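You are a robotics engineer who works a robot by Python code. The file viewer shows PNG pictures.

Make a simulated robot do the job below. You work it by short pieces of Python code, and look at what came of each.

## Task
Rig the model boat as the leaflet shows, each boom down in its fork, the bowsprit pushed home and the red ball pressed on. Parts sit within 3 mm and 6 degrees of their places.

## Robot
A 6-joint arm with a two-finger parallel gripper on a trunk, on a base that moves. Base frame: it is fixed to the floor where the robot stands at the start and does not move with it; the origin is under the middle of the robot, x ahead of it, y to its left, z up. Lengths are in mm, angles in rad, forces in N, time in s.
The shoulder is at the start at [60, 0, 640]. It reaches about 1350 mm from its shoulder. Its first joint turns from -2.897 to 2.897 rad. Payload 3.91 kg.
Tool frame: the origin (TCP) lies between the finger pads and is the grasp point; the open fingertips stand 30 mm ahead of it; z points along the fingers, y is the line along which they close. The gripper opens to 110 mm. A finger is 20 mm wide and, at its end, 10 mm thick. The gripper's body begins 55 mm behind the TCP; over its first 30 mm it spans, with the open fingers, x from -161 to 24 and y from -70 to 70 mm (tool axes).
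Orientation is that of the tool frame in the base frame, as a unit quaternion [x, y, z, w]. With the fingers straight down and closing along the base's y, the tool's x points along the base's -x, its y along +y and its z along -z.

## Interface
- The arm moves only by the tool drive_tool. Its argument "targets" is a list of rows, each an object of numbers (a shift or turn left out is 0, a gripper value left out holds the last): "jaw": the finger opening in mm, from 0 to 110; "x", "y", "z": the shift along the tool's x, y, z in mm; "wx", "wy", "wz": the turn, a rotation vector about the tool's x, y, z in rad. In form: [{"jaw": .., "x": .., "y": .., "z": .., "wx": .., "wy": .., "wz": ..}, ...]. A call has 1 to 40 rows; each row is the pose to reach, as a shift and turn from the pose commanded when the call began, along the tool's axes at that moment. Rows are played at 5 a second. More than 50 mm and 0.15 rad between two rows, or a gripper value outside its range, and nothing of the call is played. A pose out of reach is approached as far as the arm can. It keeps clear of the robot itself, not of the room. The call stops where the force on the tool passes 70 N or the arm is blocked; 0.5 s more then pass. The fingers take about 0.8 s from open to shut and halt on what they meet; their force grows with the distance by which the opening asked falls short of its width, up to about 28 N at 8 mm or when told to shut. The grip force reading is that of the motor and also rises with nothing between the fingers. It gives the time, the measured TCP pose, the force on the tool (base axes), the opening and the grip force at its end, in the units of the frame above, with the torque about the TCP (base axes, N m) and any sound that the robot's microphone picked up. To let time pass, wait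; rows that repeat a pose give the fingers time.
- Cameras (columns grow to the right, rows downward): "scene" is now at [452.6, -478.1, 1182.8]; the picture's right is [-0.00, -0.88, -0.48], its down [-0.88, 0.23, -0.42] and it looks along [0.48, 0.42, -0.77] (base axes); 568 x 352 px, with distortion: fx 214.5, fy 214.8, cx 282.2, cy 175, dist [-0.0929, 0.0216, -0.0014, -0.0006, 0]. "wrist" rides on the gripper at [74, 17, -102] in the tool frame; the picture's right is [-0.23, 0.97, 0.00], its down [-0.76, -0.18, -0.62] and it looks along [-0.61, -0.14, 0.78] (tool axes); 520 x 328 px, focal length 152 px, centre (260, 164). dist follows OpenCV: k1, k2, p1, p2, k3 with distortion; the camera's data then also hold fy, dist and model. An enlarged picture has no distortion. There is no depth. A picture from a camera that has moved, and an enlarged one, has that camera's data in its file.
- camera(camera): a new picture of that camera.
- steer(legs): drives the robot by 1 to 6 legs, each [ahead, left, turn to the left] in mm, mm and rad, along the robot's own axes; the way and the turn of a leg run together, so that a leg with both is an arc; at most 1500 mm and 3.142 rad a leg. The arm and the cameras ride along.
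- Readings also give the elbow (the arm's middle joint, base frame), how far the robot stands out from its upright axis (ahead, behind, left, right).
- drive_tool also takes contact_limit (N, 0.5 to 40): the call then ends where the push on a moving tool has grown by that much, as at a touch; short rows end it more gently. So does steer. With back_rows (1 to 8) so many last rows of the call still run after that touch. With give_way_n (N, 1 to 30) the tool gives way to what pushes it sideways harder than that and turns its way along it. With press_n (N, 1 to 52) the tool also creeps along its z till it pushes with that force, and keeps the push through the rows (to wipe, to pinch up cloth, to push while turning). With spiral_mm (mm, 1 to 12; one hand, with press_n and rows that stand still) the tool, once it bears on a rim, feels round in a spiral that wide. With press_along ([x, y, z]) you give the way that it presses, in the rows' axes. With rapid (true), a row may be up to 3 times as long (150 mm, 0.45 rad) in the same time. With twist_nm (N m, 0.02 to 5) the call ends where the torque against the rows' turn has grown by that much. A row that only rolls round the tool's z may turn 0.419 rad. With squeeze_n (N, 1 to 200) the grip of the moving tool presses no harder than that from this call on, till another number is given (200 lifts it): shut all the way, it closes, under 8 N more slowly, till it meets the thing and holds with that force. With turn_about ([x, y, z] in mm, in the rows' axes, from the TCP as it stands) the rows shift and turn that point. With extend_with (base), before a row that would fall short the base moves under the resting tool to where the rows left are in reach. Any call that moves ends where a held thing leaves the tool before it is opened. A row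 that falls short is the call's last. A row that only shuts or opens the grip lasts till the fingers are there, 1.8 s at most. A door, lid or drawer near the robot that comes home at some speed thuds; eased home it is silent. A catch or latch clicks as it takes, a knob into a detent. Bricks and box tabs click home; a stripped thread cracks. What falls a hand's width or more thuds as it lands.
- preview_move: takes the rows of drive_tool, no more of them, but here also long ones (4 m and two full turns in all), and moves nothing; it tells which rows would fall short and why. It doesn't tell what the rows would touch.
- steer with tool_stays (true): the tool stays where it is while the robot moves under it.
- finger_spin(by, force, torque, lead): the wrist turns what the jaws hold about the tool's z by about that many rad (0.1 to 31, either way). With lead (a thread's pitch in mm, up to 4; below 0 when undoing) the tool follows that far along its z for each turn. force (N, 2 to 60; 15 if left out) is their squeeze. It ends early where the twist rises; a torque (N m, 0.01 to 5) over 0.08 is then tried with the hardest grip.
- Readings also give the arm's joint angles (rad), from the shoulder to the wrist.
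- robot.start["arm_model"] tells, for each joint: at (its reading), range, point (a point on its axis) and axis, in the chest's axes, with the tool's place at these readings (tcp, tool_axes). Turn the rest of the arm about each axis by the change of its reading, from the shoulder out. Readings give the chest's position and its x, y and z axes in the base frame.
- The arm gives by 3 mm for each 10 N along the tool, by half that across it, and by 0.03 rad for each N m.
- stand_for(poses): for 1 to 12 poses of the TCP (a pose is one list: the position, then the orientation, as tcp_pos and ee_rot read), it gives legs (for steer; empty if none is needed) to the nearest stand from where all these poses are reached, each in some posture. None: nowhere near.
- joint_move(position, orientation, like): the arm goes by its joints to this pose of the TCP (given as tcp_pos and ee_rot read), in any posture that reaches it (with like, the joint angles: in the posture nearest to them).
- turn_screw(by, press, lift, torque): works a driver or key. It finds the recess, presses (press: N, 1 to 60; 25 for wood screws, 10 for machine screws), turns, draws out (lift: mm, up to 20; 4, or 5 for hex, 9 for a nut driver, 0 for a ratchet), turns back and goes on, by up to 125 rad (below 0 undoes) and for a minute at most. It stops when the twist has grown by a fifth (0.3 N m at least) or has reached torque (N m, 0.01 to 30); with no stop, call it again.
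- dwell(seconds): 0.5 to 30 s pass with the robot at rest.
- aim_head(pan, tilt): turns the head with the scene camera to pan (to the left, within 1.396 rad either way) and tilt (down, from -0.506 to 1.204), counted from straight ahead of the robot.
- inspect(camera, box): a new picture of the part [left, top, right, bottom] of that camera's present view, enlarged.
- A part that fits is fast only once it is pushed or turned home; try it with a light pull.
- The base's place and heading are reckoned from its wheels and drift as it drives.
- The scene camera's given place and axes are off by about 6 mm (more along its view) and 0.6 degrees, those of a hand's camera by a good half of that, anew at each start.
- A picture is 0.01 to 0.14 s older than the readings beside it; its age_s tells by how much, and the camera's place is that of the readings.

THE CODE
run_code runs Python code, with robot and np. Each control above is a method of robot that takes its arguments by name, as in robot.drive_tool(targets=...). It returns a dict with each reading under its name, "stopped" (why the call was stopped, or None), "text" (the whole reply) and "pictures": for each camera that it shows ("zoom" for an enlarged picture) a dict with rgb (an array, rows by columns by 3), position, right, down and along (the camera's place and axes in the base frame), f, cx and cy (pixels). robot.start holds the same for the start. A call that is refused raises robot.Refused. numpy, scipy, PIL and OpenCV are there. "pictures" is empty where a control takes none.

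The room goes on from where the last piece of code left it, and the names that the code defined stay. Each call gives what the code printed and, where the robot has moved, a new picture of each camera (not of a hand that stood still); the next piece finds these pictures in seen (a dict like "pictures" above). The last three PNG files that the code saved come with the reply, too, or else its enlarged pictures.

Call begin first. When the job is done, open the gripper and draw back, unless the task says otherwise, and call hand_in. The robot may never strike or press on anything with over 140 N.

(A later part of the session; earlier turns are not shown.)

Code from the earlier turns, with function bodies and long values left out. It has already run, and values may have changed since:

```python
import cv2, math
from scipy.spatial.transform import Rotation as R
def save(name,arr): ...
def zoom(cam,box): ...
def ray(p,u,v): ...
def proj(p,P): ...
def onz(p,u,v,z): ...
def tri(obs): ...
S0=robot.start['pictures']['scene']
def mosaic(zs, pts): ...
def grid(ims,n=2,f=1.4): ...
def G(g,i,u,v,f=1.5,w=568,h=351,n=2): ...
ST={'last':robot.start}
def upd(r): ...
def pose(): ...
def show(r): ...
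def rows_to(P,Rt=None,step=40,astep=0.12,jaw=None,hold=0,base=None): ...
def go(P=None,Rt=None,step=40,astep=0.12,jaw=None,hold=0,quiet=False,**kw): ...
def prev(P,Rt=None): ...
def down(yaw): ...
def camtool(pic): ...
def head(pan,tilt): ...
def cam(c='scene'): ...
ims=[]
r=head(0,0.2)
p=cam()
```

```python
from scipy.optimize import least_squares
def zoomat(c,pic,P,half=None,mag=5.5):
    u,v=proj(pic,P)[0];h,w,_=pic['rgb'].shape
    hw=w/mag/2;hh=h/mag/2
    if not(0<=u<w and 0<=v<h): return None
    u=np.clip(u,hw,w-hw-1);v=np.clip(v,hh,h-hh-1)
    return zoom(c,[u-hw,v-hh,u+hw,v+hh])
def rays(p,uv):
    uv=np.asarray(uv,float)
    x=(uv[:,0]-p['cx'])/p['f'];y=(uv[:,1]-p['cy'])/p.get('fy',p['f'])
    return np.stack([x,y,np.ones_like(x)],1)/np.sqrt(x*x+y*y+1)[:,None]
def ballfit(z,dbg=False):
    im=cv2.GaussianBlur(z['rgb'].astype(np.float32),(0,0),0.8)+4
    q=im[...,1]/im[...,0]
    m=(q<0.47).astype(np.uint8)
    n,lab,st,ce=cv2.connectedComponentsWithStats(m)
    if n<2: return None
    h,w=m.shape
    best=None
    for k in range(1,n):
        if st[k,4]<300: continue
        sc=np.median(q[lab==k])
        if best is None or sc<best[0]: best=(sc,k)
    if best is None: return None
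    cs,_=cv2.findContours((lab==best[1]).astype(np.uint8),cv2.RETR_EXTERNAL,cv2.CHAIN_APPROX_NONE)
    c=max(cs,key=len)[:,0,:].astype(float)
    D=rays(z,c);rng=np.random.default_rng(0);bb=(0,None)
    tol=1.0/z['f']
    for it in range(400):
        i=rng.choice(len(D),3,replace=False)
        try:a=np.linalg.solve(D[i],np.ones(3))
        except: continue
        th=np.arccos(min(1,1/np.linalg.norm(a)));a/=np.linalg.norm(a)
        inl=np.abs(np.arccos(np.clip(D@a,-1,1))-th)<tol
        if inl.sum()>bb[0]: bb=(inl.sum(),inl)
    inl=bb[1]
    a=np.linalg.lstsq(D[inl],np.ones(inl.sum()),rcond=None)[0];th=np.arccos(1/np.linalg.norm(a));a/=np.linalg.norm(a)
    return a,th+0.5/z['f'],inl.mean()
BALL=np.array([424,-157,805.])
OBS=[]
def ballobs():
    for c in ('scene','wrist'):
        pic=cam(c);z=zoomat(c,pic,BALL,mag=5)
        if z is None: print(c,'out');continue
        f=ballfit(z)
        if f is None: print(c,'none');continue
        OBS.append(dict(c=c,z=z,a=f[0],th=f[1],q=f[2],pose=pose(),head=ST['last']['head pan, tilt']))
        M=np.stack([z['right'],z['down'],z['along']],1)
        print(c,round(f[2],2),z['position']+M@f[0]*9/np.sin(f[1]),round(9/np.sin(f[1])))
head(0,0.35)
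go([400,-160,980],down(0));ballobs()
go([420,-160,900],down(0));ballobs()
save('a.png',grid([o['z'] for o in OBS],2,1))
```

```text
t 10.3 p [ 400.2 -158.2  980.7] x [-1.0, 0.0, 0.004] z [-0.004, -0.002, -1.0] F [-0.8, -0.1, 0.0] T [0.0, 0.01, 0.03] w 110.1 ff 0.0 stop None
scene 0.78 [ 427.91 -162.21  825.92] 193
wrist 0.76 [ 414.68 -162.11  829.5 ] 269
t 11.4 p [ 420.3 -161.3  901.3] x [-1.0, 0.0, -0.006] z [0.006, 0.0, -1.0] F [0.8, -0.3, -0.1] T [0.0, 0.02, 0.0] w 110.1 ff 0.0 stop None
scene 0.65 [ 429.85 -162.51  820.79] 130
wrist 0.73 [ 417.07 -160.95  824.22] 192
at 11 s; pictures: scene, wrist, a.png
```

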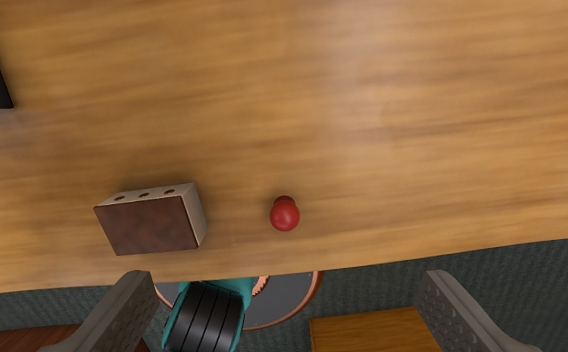

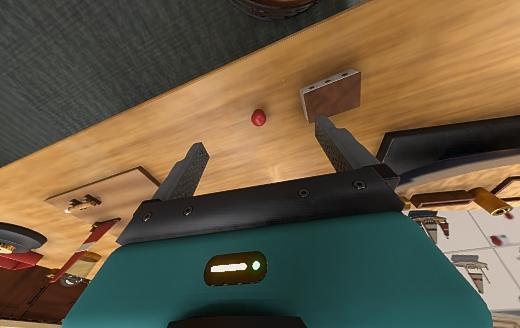

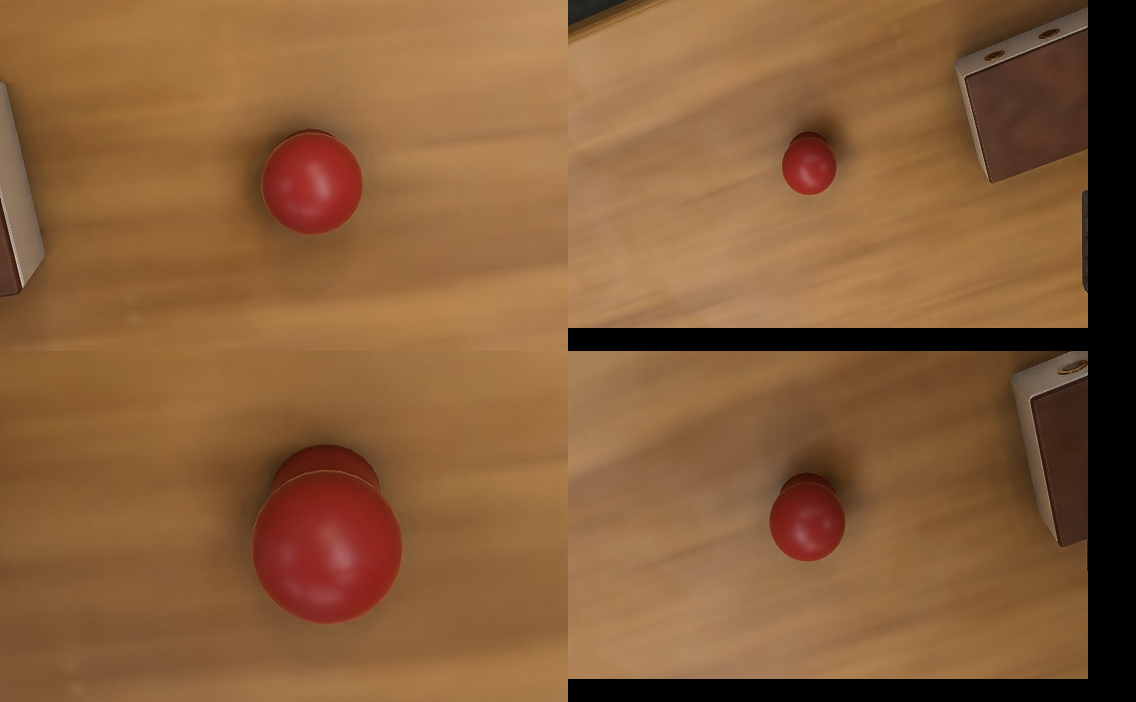

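```python
def ori(yaw,pitch=0,roll=0):
    # pitch about tool y, roll about tool x (deg)
    return down(yaw)*R.from_euler('yx',[pitch,roll],degrees=True)
BALL=np.array([424,-161,810.])
plan=[([400,-200,930],ori(0),(0,0.35)),([440,-100,930],ori(0),(0,0.35)),([420,-160,940],ori(50),(0,0.35)),([420,-180,940],ori(100),(0,0.35)),
 ([420,-160,1050],ori(100),(0,0.35)),([420,-160,940],ori(40,0,20),(0,0.35)),([420,-200,940],ori(-20,0,-20),(0,0.35)),([430,-160,930],ori(-60),(0,0.35)),([430,-160,940],ori(-110),(0,0.35)),([400,-150,1050],ori(-110),(0,0.35)),
 ([380,-160,960],ori(-40,15,0),(0,0.35)),([460,-160,960],ori(0,-15,0),(0,0.35)),([330,-160,930],ori(0),(0,0.35)),([420,-160,930],ori(0),(0.45,0.35)),([420,-160,930],ori(0),(-0.45,0.35)),([380,-160,930],ori(0),(0,0.0)),([380,-160,930],ori(0),(0,-0.4)),([420,-160,930],ori(0),(0,0.48))]
for P,Rt,h in plan:
    r=go(P,Rt,quiet=True)
    if np.abs(np.array(r['head pan, tilt'])-h).max()>0.02: 
        r=head(*h)
        if 'cut short' in r['text']: print('head cut',r['head pan, tilt'])
    ballobs()
head(0,0.35)
```

```text
scene 0.74 [ 428.11 -165.49  822.86] 149
wrist 0.72 [ 416.02 -163.02  827.84] 223
scene 0.62 [ 430.61 -157.97  822.39] 172
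wrist 0.71 [ 417.57 -155.57  827.67] 223
scene 0.72 [ 428.03 -156.5   823.26] 163
wrist 0.78 [ 419.83 -164.89  826.97] 227
scene 0.75 [ 422.63 -154.84  823.23] 157
wrist 0.74 [ 425.54 -169.65  830.1 ] 230
scene 0.8 [ 422.54 -153.89  830.11] 262
wrist 1.0 [ 426.42 -166.98  836.39] 323
scene 0.7 [ 428.94 -157.34  823.9 ] 160
wrist 0.72 [ 417.86 -163.99  826.52] 218
scene 0.65 [ 428.6  -167.69  823.  ] 174
wrist 0.73 [ 416.09 -162.11  828.65] 227
scene 0.72 [ 425.23 -167.92  822.79] 156
wrist 0.76 [ 420.09 -154.16  827.64] 216
scene 0.72 [ 419.   -167.32  823.41] 163
wrist 0.78 [ 425.7  -152.98  828.73] 226
scene 0.81 [ 417.22 -165.92  829.87] 262
wrist 1.0 [ 423.2  -149.77  834.33] 325
scene 0.71 [ 423.43 -166.91  822.93] 156
wrist 0.81 [ 414.2  -156.38  828.97] 258
scene 0.71 [ 432.14 -162.26  826.76] 205
wrist 0.82 [ 418.14 -160.8   828.11] 218
scene 1.0 [ 423.01 -162.74  822.52] 140
wrist 0.65 [ 411.72 -161.29  825.  ] 259
scene 0.69 [ 429.63 -158.02  823.7 ] 167
wrist 0.76 [ 415.48 -160.27  826.14] 218
scene 0.66 [ 430.22 -166.58  824.98] 164
wrist 0.76 [ 416.21 -161.2   826.13] 217
scene 0.74 [ 429.99 -162.28  823.84] 152
wrist 0.69 [ 415.22 -160.92  824.74] 233
scene out
wrist 0.69 [ 414.59 -160.38  826.36] 234
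scene 0.74 [ 428.22 -162.61  822.6 ] 151
wrist 0.76 [ 416.51 -160.63  825.63] 218
at 48 s; pictures: scene, wrist, 152_zoom.png, 156_zoom.png, 158_zoom.png
```

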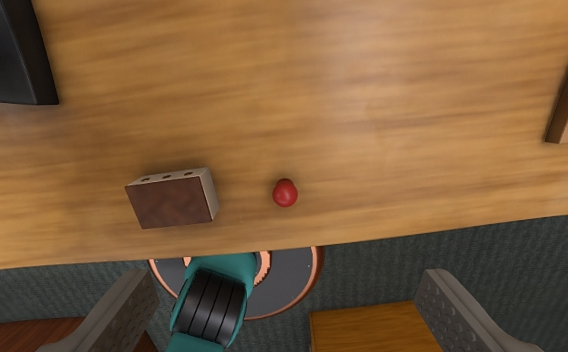

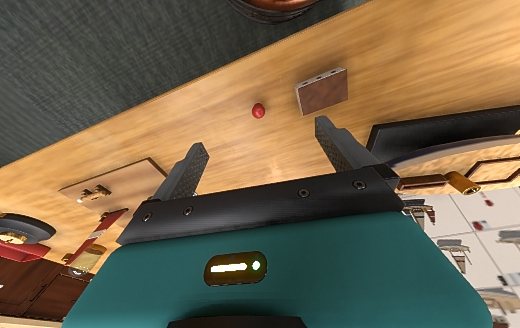

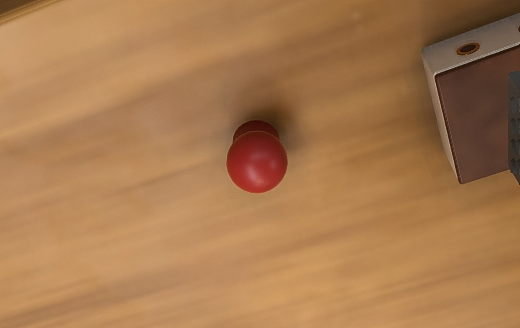

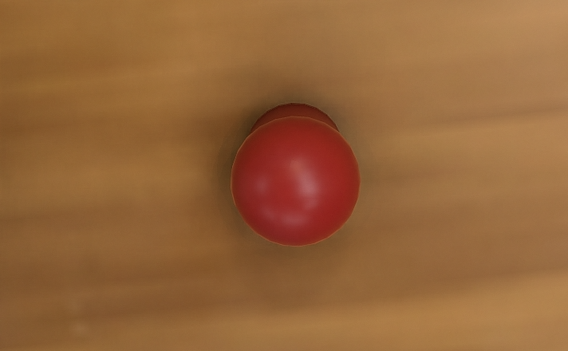

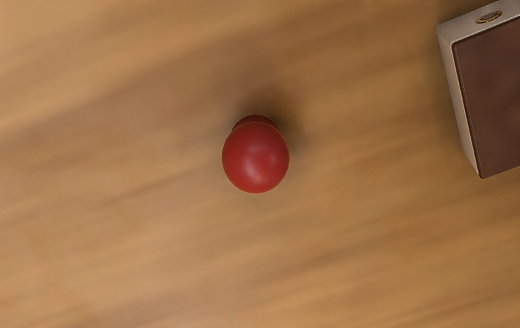

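```python
def camM(z):
    M=np.stack([z['right'],z['down'],z['along']],1);u,_,vt=np.linalg.svd(M);return u@vt
def resid(x,verbose=False):
    out=[]
    for o in OBS:
        k=0 if o['c']=='scene' else 6
        M=camM(o['z']);pos=o['z']['position']+M@x[k:k+3];M2=M@R.from_rotvec(x[k+3:k+6]).as_matrix()
        v=M2.T@(x[12:15]-pos);d=np.linalg.norm(v)
        e=(v-o['a']*d)
        ed=(d-x[15+k//6]/np.sin(o['th']))
        out+=list(e)+[ed*0.15]
        if verbose: print(o['c'],o['head'],e,round(ed,2))
    return np.array(out)
x0=np.r_[np.zeros(12),BALL,10,10]
sol=least_squares(resid,x0,loss='soft_l1',f_scale=0.7,x_scale=np.r_[[1]*3,[.005]*3,[1]*3,[.005]*3,1,1,1,.1,.1])
resid(sol.x,True);print(np.round(sol.x,4).tolist())
J=sol.jac;print(np.round(np.sqrt(np.diag(np.linalg.inv(J.T@J)))*0.5,4).tolist())
```

```text
scene [-0.002, 0.349] [-0.01 -0.2  -0.02] -0.3
wrist [-0.002, 0.349] [ 0.58 -0.23 -0.08] -0.79
scene [-0.002, 0.349] [ 0.04  0.19 -0.04] 0.25
wrist [-0.002, 0.349] [ 0.67 -0.17 -0.05] -0.8
scene [-0.002, 0.349] [-0.25 -0.31 -0.06] 0.15
wrist [-0.002, 0.349] [-0.79 -1.35 -0.27] 1.42
scene [-0.002, 0.349] [ 0.22 -0.03 -0.07] 0.1
wrist [-0.002, 0.349] [-0.97  0.27 -0.2 ] -0.11
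scene [-0.002, 0.349] [ 0.5  -0.28  0.01] -0.3
wrist [-0.002, 0.349] [-0.12 -0.97 -0.36] -1.02
scene [-0.002, 0.349] [ 0.96 -0.02 -0.04] -0.03
wrist [-0.002, 0.349] [1.31 0.41 0.14] 3.23
scene [-0.002, 0.349] [ 0.58 -0.23 -0.03] -0.95
wrist [-0.002, 0.349] [ 0.23 -0.96 -0.48] 1.24
scene [-0.002, 0.349] [ 0.49 -0.24  0.14] -0.32
wrist [-0.002, 0.349] [ 0.35 -0.1  -0.1 ] -0.32
scene [-0.002, 0.349] [-0.51 -0.03  0.02] 0.49
wrist [-0.002, 0.349] [-0.86  0.04 -0.03] 1.05
scene [-0.002, 0.349] [-0.22  0.64 -0.07] 0.43
wrist [-0.002, 0.349] [-0.31  0.4   0.13] 0.8
scene [-0.002, 0.349] [ 0.12  1.02 -0.08] 0.51
wrist [-0.002, 0.349] [0.37 0.9  0.34] 1.4
scene [-0.002, 0.349] [-0.22  0.69  0.05] -1.08
wrist [-0.002, 0.349] [-0.14  1.98  0.99] 0.21
scene [-0.002, 0.349] [-0.45  0.34  0.04] 0.09
wrist [-0.002, 0.349] [0.06 1.35 0.19] 0.17
scene [-0.002, 0.349] [-0.26 -0.21  0.09] 0.2
wrist [-0.002, 0.349] [ 0.16 -0.27 -0.2 ] 0.07
scene [-0.002, 0.349] [ 0.01 -0.39 -0.2 ] -0.04
wrist [-0.002, 0.349] [ 0.03 -0.71 -0.03] -1.54
scene [0.449, 0.349] [-0.31 -0.03  0.24] 1.51
wrist [0.449, 0.349] [-0.23  1.06  0.36] -0.4
scene [-0.449, 0.349] [-0.18  0.07 -0.14] 0.3
wrist [-0.449, 0.349] [0.61 0.27 0.1 ] -0.67
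scene [-0.002, 0.002] [-0.01 -0.22  0.1 ] 0.24
wrist [-0.002, 0.002] [-0.14 -0.54 -0.1 ] -2.22
wrist [-0.002, -0.4] [-0.63 -0.68 -0.11] -0.49
scene [-0.002, 0.478] [-0.05 -0.07 -0.01] 0.01
wrist [-0.002, 0.478] [-0.11  0.29  0.1 ] -1.25
[-3.0798, 2.8227, -2.2809, 0.0005, 0.0053, -0.0034, -2.6978, 0.8368, -2.6932, -0.0097, 0.018, 0.0082, 422.8718, -160.4152, 815.5072, 9.6634, 9.6479]
[0.6935, 0.8404, 0.5768, 0.0036, 0.0034, 0.0023, 1.0638, 1.3673, 1.0919, 0.0053, 0.0039, 0.0032, 0.1689, 0.1679, 0.877, 0.0496, 0.0503]
at 48 s; pictures: none, as the robot has not moved
```

```python
CAL={'scene':sol.x[0:6].copy(),'wrist':sol.x[6:12].copy()}
def fix(p,c):
    q=dict(p);M=camM(p);q['raw']=(np.array(p['position']),M);q['c']=c
    q['position']=p['position']+M@CAL[c][:3];M2=M@R.from_rotvec(CAL[c][3:]).as_matrix()
    q['right'],q['down'],q['along']=M2.T;q['pose']=pose();return q
def C(c='scene'): return fix(upd(robot.camera(camera=c))['pictures'][c],c)
def Z(c,P,mag=4,pic=None):
    pic=pic or C(c);z=zoomat(c,pic,P,mag=mag)
    return None if z is None else fix(z,c)
go([440,-100,1020],down(-30),quiet=True)
r=go([545,130,1000],down(-90))
pic=C();save('a.png',grid([pic,C('wrist')],1,2))
```

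```text
t 51.9 p [ 545.   130.3 1001.2] x [-0.0, 1.0, -0.001] z [-0.004, -0.001, -1.0] F [1.9, 0.4, 0.0] T [0.03, 0.0, 0.01] w 110.1 ff 0.0 stop None
at 52 s; pictures: scene, wrist, a.png
```

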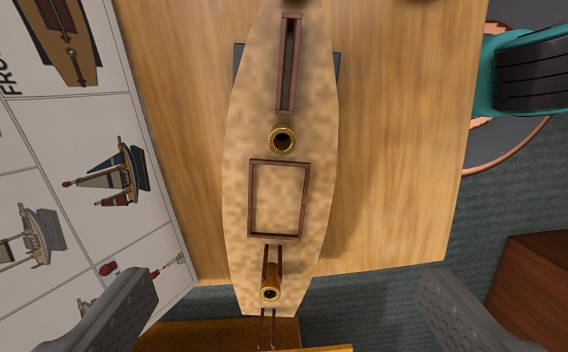

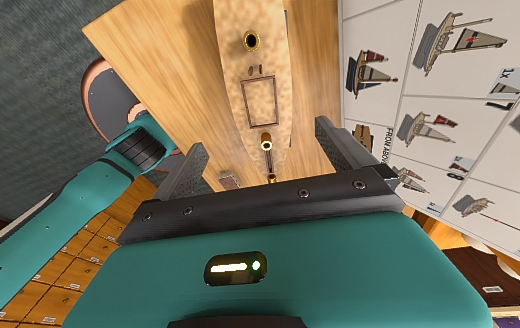

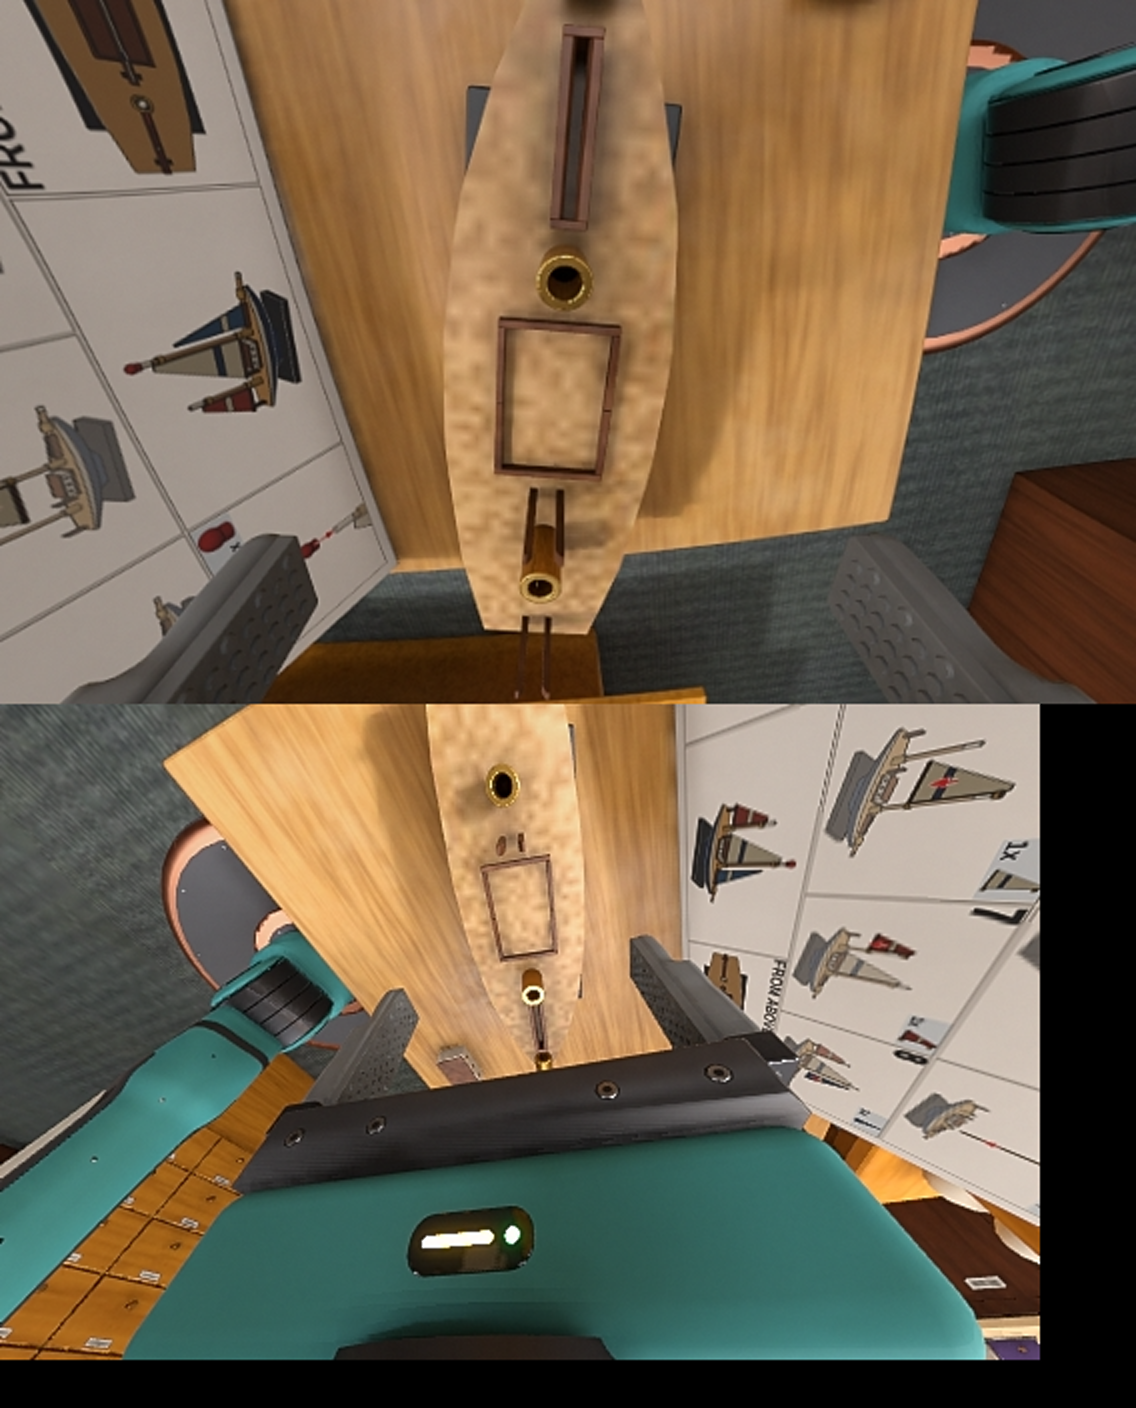

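```python
def snap(c,pts=None,mag=3.5,margin=6):
    pic=C(c);h,w,_=pic['rgb'].shape
    if pts is None: u0,v0,u1,v1=0,0,w-1,h-1
    else:
        pts=np.atleast_2d(pts);dd=(pts-pic['position'])@pic['along']
        rel=pts-pic['position'];ok=dd>0.35*np.linalg.norm(rel,axis=1)
        if not ok.any(): return [pic]
        uv=proj(pic,pts[ok]);u0,v0=np.maximum(uv.min(0)-margin,0);u1,v1=np.minimum(uv.max(0)+margin,[w-1,h-1])
        if u1<=u0 or v1<=v0: return [pic]
    tw,th=w/mag,h/mag
    nx=max(1,math.ceil((u1-u0-tw)/(tw*0.88))+1);ny=max(1,math.ceil((v1-v0-th)/(th*0.88))+1)
    us=[(u0+u1-tw)/2] if nx==1 else np.linspace(u0,u1-tw,nx)
    vs=[(v0+v1-th)/2] if ny==1 else np.linspace(v0,v1-th,ny)
    out=[pic]
    for u in us:
        for v in vs:
            u_=np.clip(u,0,w-tw);v_=np.clip(v,0,h-th)
            out.append(fix(zoom(c,[u_,v_,u_+tw,v_+th]),c))
    return out
def render(V,pts):
    H,W,_=pts.shape;out=np.zeros((H,W,3),np.uint8);wt=np.zeros((H,W))
    rel=pts-V[0]['position'];front=(rel@V[0]['along'])>0.35*np.linalg.norm(rel,axis=2)
    for i,z in enumerate(V):
        uv=proj(z,pts.reshape(-1,3)).reshape(H,W,2).astype(np.float32)
        h,w,_=z['rgb'].shape
        m=np.clip(np.minimum(np.minimum(uv[...,0],w-1-uv[...,0]),np.minimum(uv[...,1],h-1-uv[...,1])),0,None)*front
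        if i==0: m=m*1e-4
        b=m>wt
        if not b.any(): continue
        im=cv2.remap(z['rgb'],uv[...,0],uv[...,1],cv2.INTER_CUBIC)
        out[b]=im[b];wt[b]=m[b]
    return out
def ortho(V,O,ex,ey,xr,yr,s=6,g=10,lines=True,gam=1.0):
    # image right = ex coordinate, image up = ey coordinate
    O,ex,ey=[np.array(a,float) for a in (O,ex,ey)]
    a=np.arange(xr[0],xr[1],1/s);b=np.arange(yr[1],yr[0],-1/s)
    A,B=np.meshgrid(a,b);im=render(V,O+A[...,None]*ex+B[...,None]*ey)
    if gam!=1: im=(255*(im/255.)**gam).astype(np.uint8)
    ov=im.copy()
    for x in np.arange(math.ceil(xr[0]/g)*g,xr[1],g):
        u=int(round((x-xr[0])*s))
        if lines: cv2.line(ov,(u,0),(u,im.shape[0]),(0,255,255),1)
    for y in np.arange(math.ceil(yr[0]/g)*g,yr[1],g):
        v=int(round((yr[1]-y)*s))
        if lines: cv2.line(ov,(0,v),(im.shape[1],v),(0,255,255),1)
    im=cv2.addWeighted(im,0.65,ov,0.35,0)
    for x in np.arange(math.ceil(xr[0]/g)*g,xr[1],g):
        cv2.putText(im,'%g'%x,(int((x-xr[0])*s)+2,12),0,0.4,(0,255,0),1,cv2.LINE_AA)
    for y in np.arange(math.ceil(yr[0]/g)*g,yr[1],g):
        cv2.putText(im,'%g'%y,(2,int((yr[1]-y)*s)-2),0,0.4,(0,255,0),1,cv2.LINE_AA)
    return im
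def box(lo,hi):
    return np.array([[x,y,z] for x in np.linspace(lo[0],hi[0],4) for y in np.linspace(lo[1],hi[1],4) for z in np.linspace(lo[2],hi[2],4)])
BB=box([515,-40,855],[575,260,910])
VB=[snap('scene',BB,4),snap('wrist',BB,4)]
go([545,30,990],down(-90),quiet=True);VB+=[snap('scene',BB,4),snap('wrist',BB,4)]
go([545,240,990],down(-90),quiet=True);VB+=[snap('scene',BB,4)]
go([450,150,990],down(-90),quiet=True);VB+=[snap('scene',BB,4)]
go([450,40,970],down(-90),quiet=True);VB+=[snap('scene',BB,4)]
print([len(v) for v in VB])
save('a.png',np.vstack([ortho(VB[i],[0,0,860],[0,1,0],[-1,0,0],(-50,270),(-585,-505),5) for i in (0,2,4)]))
```

```text
[11, 4, 5, 4, 9, 11, 9]
at 58 s; pictures: scene, wrist, a.png
```

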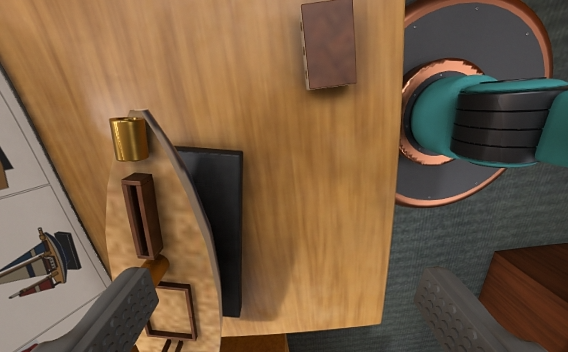

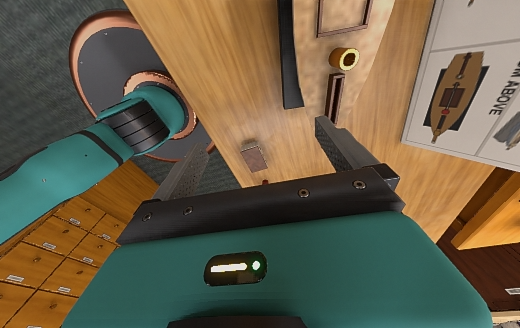

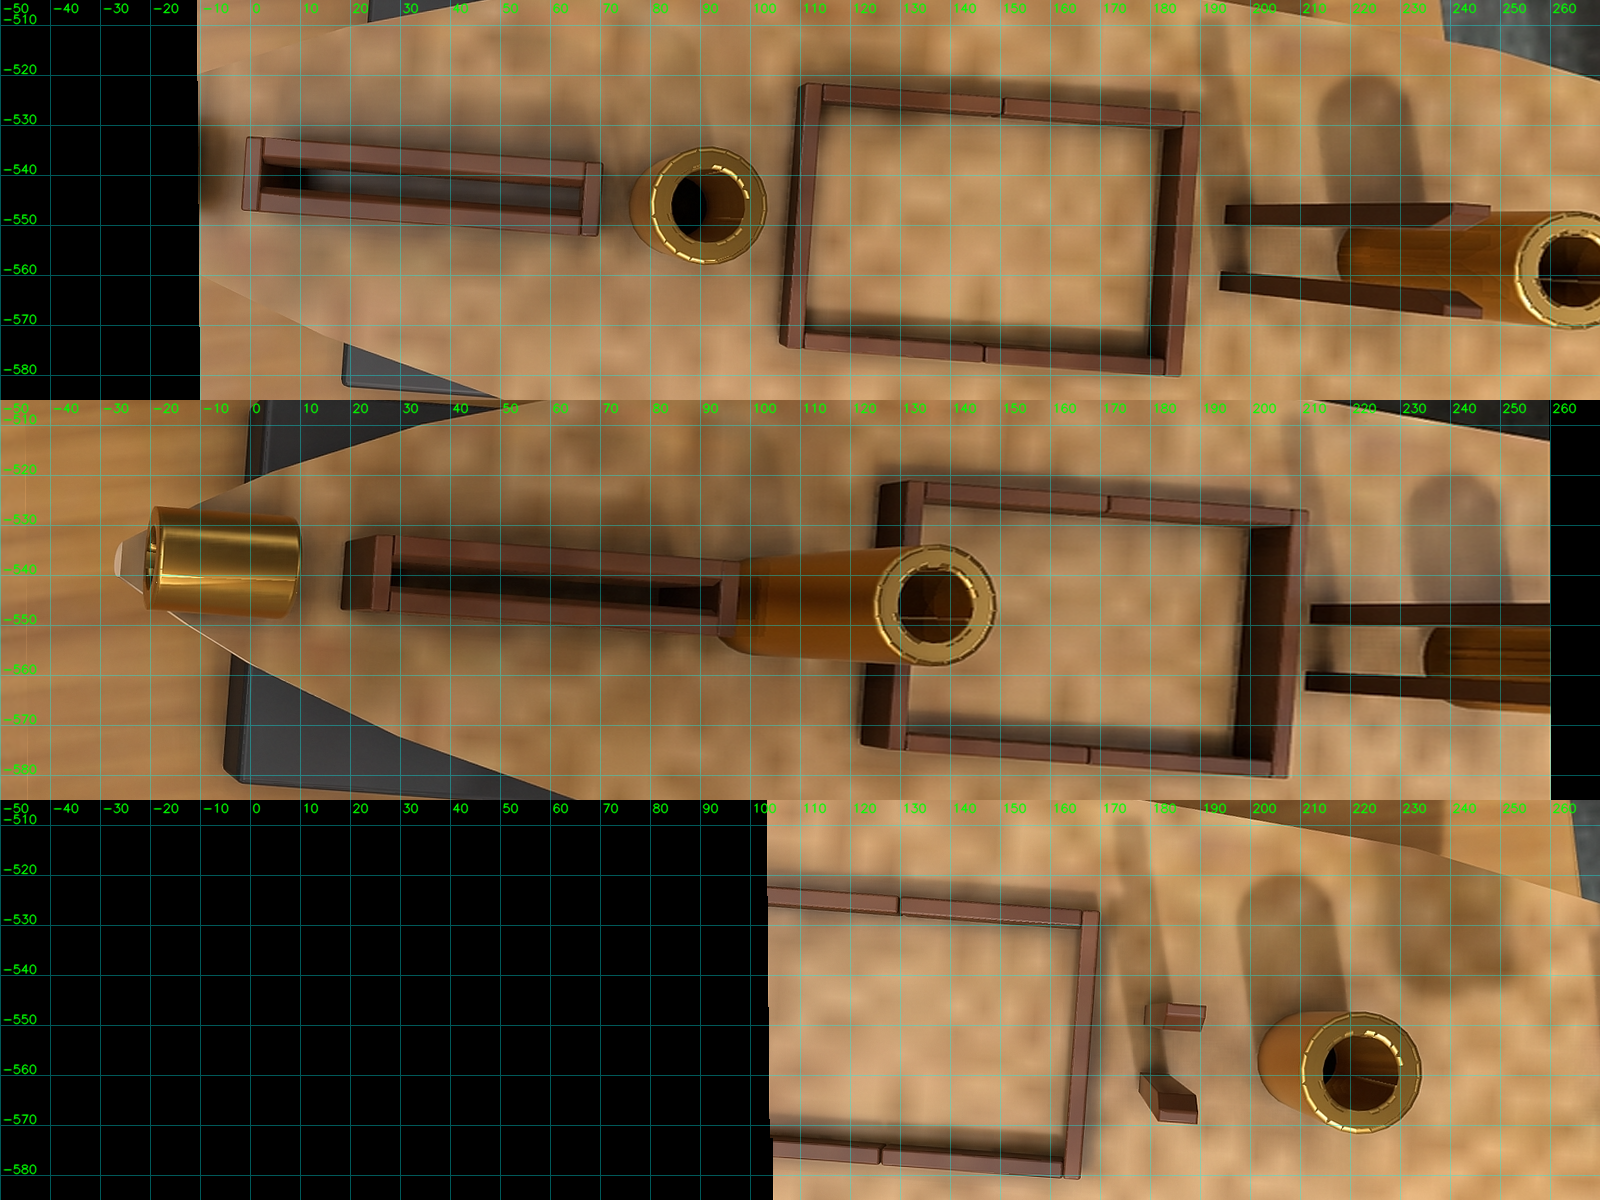

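```python
def tro(obs):
    A=np.zeros((3,3));b=np.zeros(3);rs=[]
    for V,P in obs:
        o=V[0]['position'];d=np.array(P,float)-o;d/=np.linalg.norm(d);rs.append((o,d))
        M=np.eye(3)-np.outer(d,d);A+=M;b+=M@o
    P=np.linalg.solve(A,b)
    return P,[round(float(np.linalg.norm(np.cross(P-o,d))),2) for o,d in rs]
def px(u,v): return [505+(v%400)/5,-50+u/5,860]
def T(*a): return tro([(VB[(0,2,4)[int(v//400)]],px(u,v)) for u,v in a])
print('main socket top',T((709,205),(936,605)))
print('miz socket top',T((1575,270),(1362,1072)))
print('frame top notch near',T((1003,106),(1109,505),(899,906)))
print('frame top notch far',T((984,353),(1089,755),(881,1156)))
print('frame top aft corner',T((1200,112),(1308,511),(1099,912)),T((1180,376),(1287,778),(1079,1179)))
print('frame top fwd corner',T((806,84),(910,481)),T((786,347),(890,750)))
print('deck fork foot',T((1225,205),(1311,605),(1145,1004)),T((1220,290),(1305,690),(1140,1090)))
print('slot top fwd',T((247,137),(378,535)),T((243,210),(373,610)))
print('slot top aft',T((602,163),(739,561)))
print('fork tip',T((1490,206),(1206,1006)),T((1482,318),(1197,1124)))
```

```text
main socket top (array([546.45,  81.84, 909.91]), [0.03, 0.03])
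miz socket top (array([555.78, 205.17, 910.43]), [0.03, 0.03])
frame top notch near (array([529.63, 136.04, 887.11]), [0.12, 0.09, 0.19])
frame top notch far (array([571.37, 132.98, 886.89]), [0.05, 0.09, 0.13])
frame top aft corner (array([530.63, 169.36, 887.04]), [0.13, 0.1, 0.19]) (array([575.21, 166.03, 886.96]), [0.09, 0.12, 0.12])
frame top fwd corner (array([525.67, 102.8 , 887.09]), [0.12, 0.12]) (array([570.33,  99.4 , 887.16]), [0.07, 0.07])
deck fork foot (array([546.16, 177.38, 882.25]), [0.09, 0.06, 0.08]) (array([560.96, 176.54, 882.16]), [0.15, 0.11, 0.05])
slot top fwd (array([535.36,  10.79, 894.84]), [0.08, 0.08]) (array([547.11,  10.08, 894.65]), [0.03, 0.03])
slot top aft (array([539.48,  67.71, 894.68]), [0.12, 0.12])
fork tip (array([546.77, 182.18, 920.4 ]), [0.06, 0.06]) (array([561.51, 181.03, 920.51]), [0.12, 0.12])
at 58 s; pictures: none, as the robot has not moved
```

```python
BO=np.array([546.45,81.84,0]);BA=math.radians(4.3)
def bframe():
    global AFT,LAT
    AFT=np.array([math.sin(BA),math.cos(BA),0]);LAT=np.array([-math.cos(BA),math.sin(BA),0])
bframe()
UP=np.array([0,0,1.])
def B(a,l,z): return BO+a*AFT+l*LAT+z*UP
def toB(P): P=np.array(P)-BO;return np.array([P@AFT,P@LAT,P[2]])
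ims=[ortho(VB[0],B(0,0,910),AFT,LAT,(-15,15),(-15,15),16,5),ortho(VB[4],B(0,0,910),AFT,LAT,(108,138),(-15,15),16,5),ortho(VB[4],B(0,0,920.5),AFT,LAT,(85,115),(-15,15),16,5)]
a=np.hstack(ims)
b=ortho(VB[0],B(0,0,894.8),AFT,LAT,(-90,0),(-10,10),16,5)
c=ortho(VB[0],B(0,0,887),AFT,LAT,(10,100),(-27,27),16,5)
save('a.png',np.vstack([a,b,c]))
save('b.png',np.vstack([ortho(VB[6],B(0,0,0),AFT,UP,(-120,80),(865,930),8,10),ortho(VB[5],B(0,0,0),AFT,UP,(0,200),(865,930),8,10)]))
```

```text
at 58 s; pictures: a.png, b.png
```

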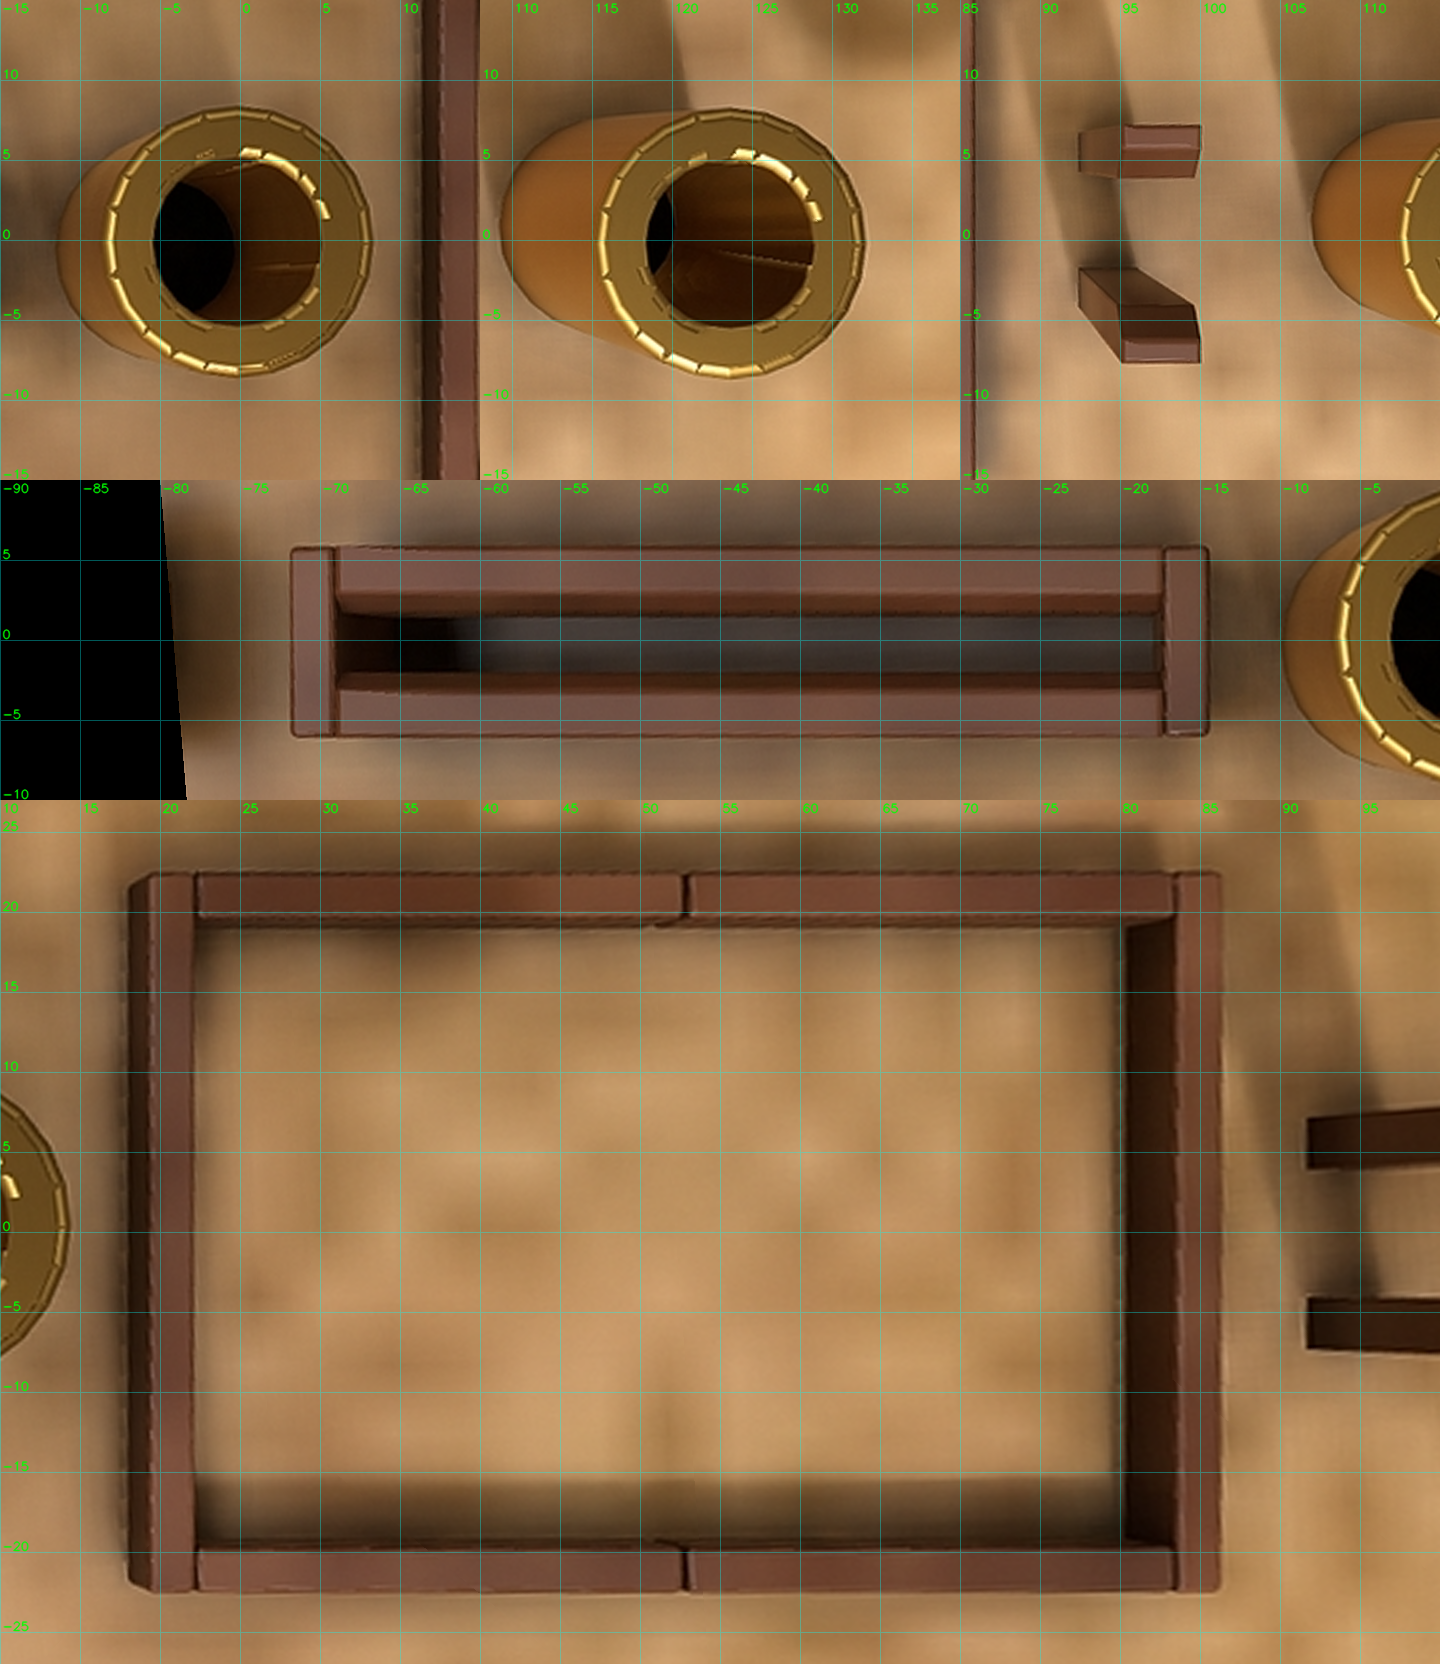

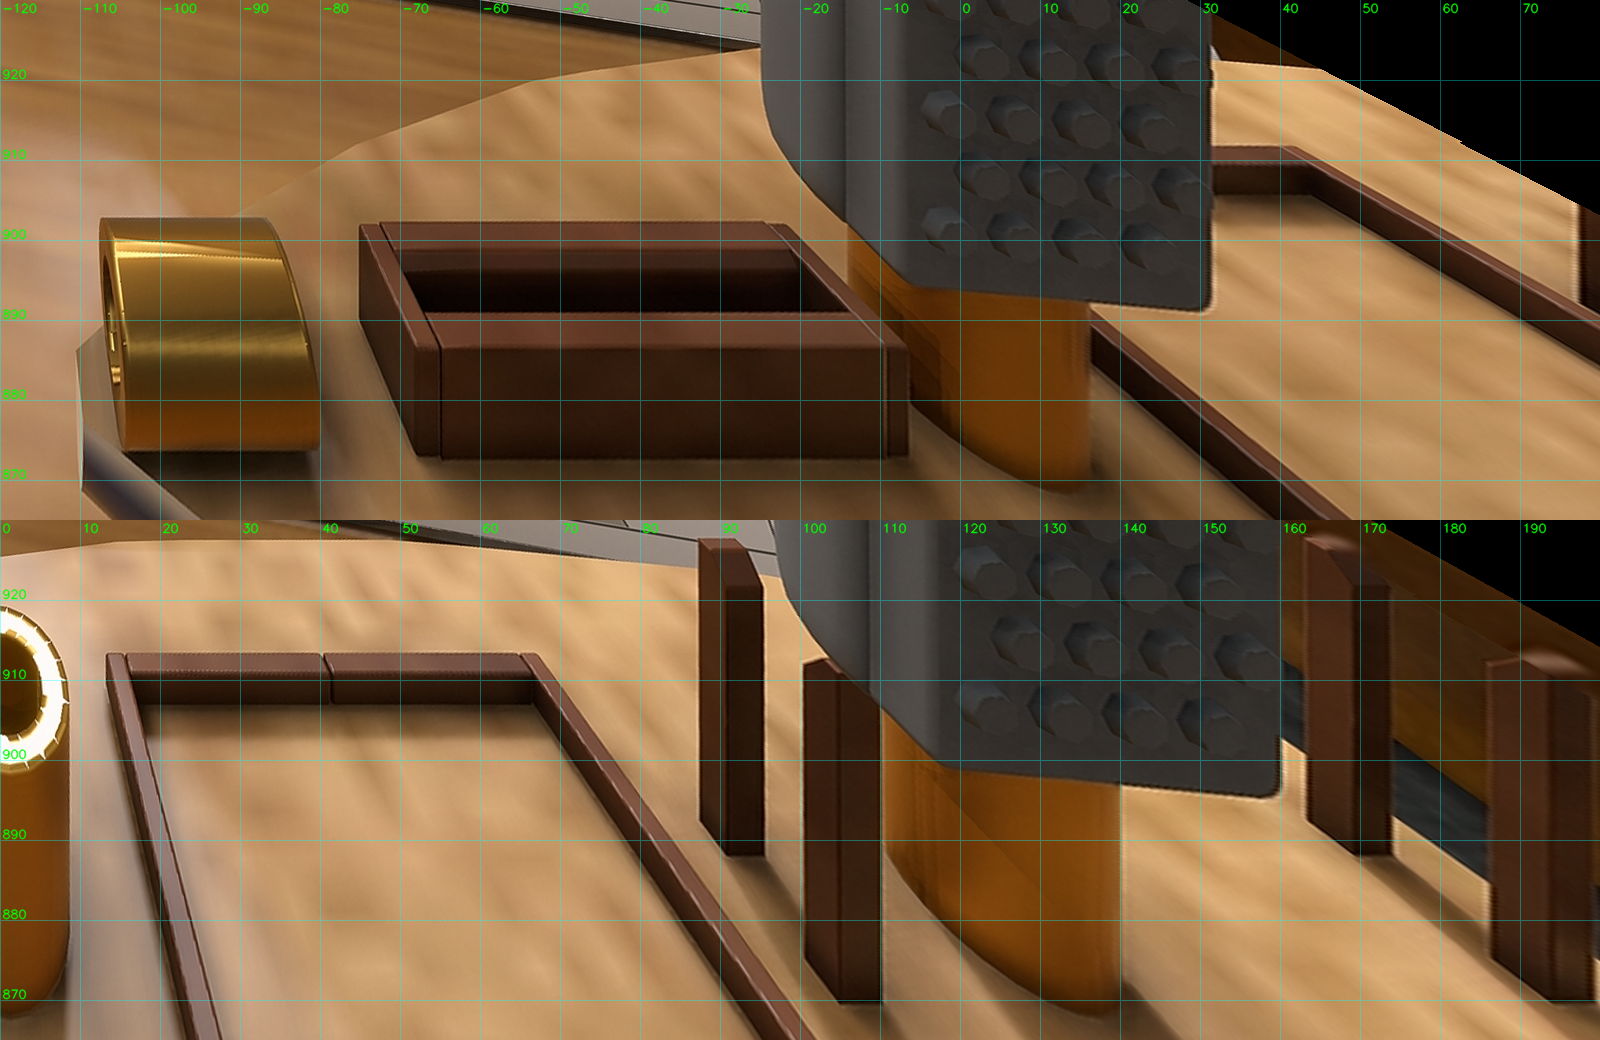

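```python
SLB=box(B(-108,10,878),B(-80,-10,900))
go(B(-110,0,975),down(-90-4.3),quiet=True)
VS=[snap('scene',SLB,6),snap('wrist',SLB,6)]
go(B(-120,50,960),down(-90-4.3),quiet=True)
CB=box([395,-110,790],[450,-35,825])
VS+=[snap('scene',SLB,6)]
go([425,-20,930],down(-90),quiet=True)
VC=[snap('scene',CB,4)]
go([425,-90,920],down(-90),jaw=50,hold=3,quiet=True)
VC+=[snap('scene',CB,4),snap('wrist',CB,4)]
save('a.png',np.hstack([ortho(v,B(-105.5,0,0),-LAT,UP,(-15,15),(875,905),16,5) for v in (VS[0],VS[2])]))
save('b.png',np.hstack([ortho(v,[0,0,820],[1,0,0],[0,1,0],(390,460),(-115,-30),8,10) for v in VC]))
```

```text
at 62 s; pictures: scene, wrist, a.png, b.png
```

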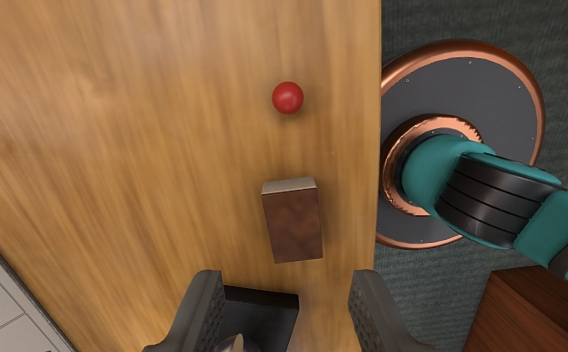

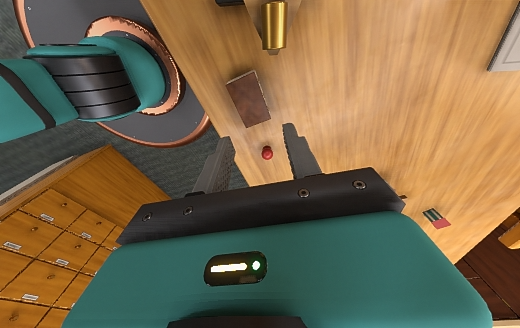

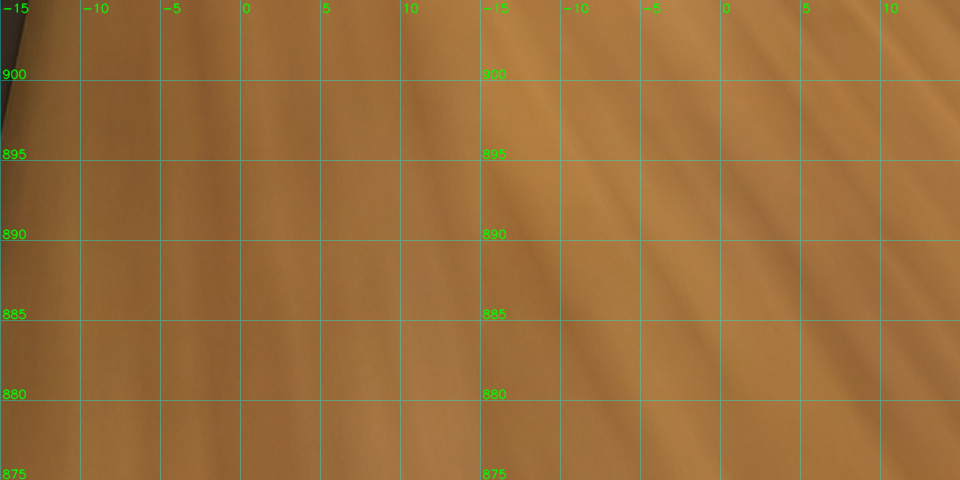

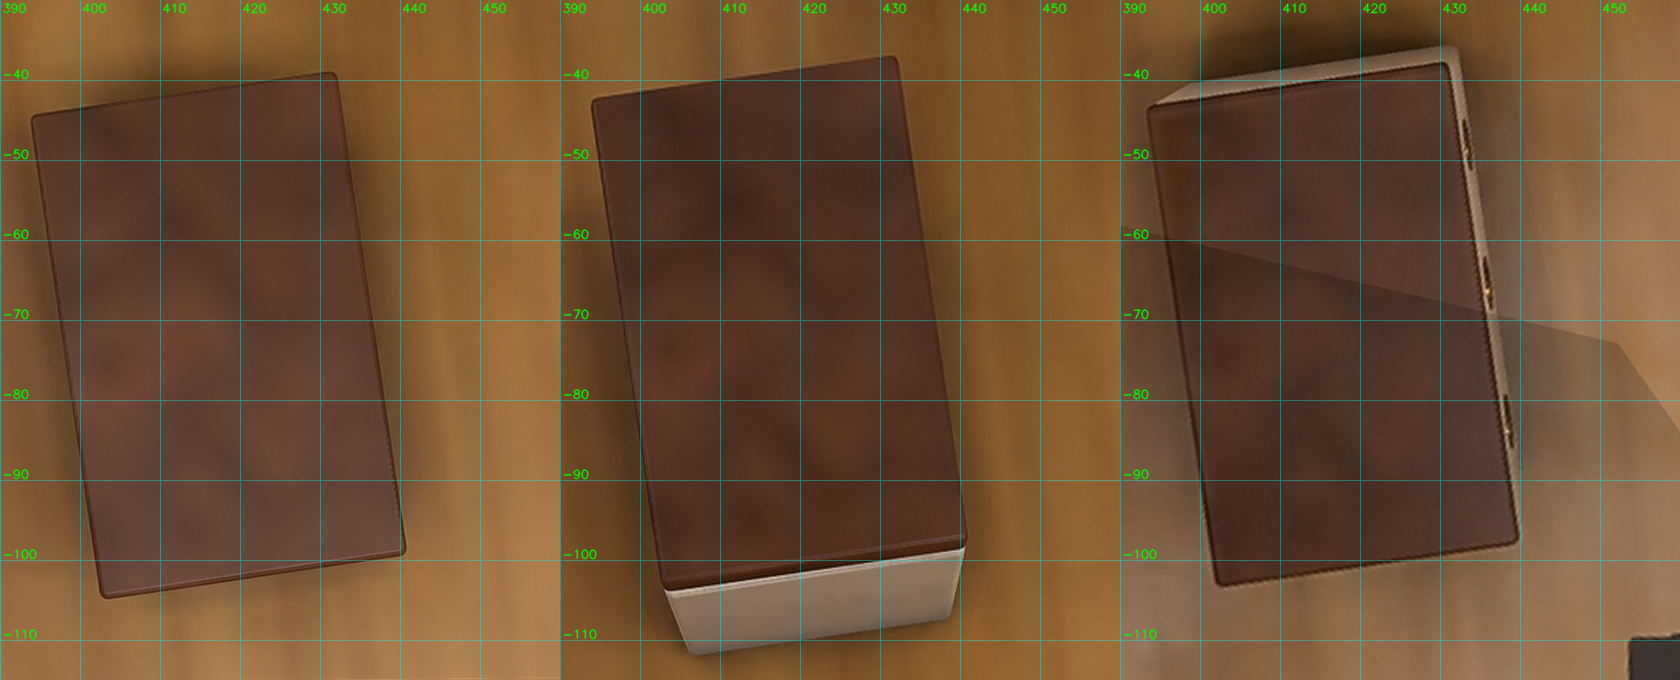

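```python
print(B(-105.5,0,890),[proj(v[0],B(-105.5,0,890)) for v in VS],[v[0]['position'] for v in VS])
save('a.png',grid([VS[0][0],VS[1][0],VS[2][0],VS[0][-1]],2,1.3))
```

```text
[538.54 -23.36 890.  ] [array([[283.49, 225.07]]), array([[257.95, 113.16]]), array([[202.88, 252.86]])] [array([ 534.24, -102.69, 1011.1 ]), array([ 559.55,   45.5 , 1080.83]), array([ 485.32, -107.96,  993.7 ])]
at 62 s; pictures: a.png
```

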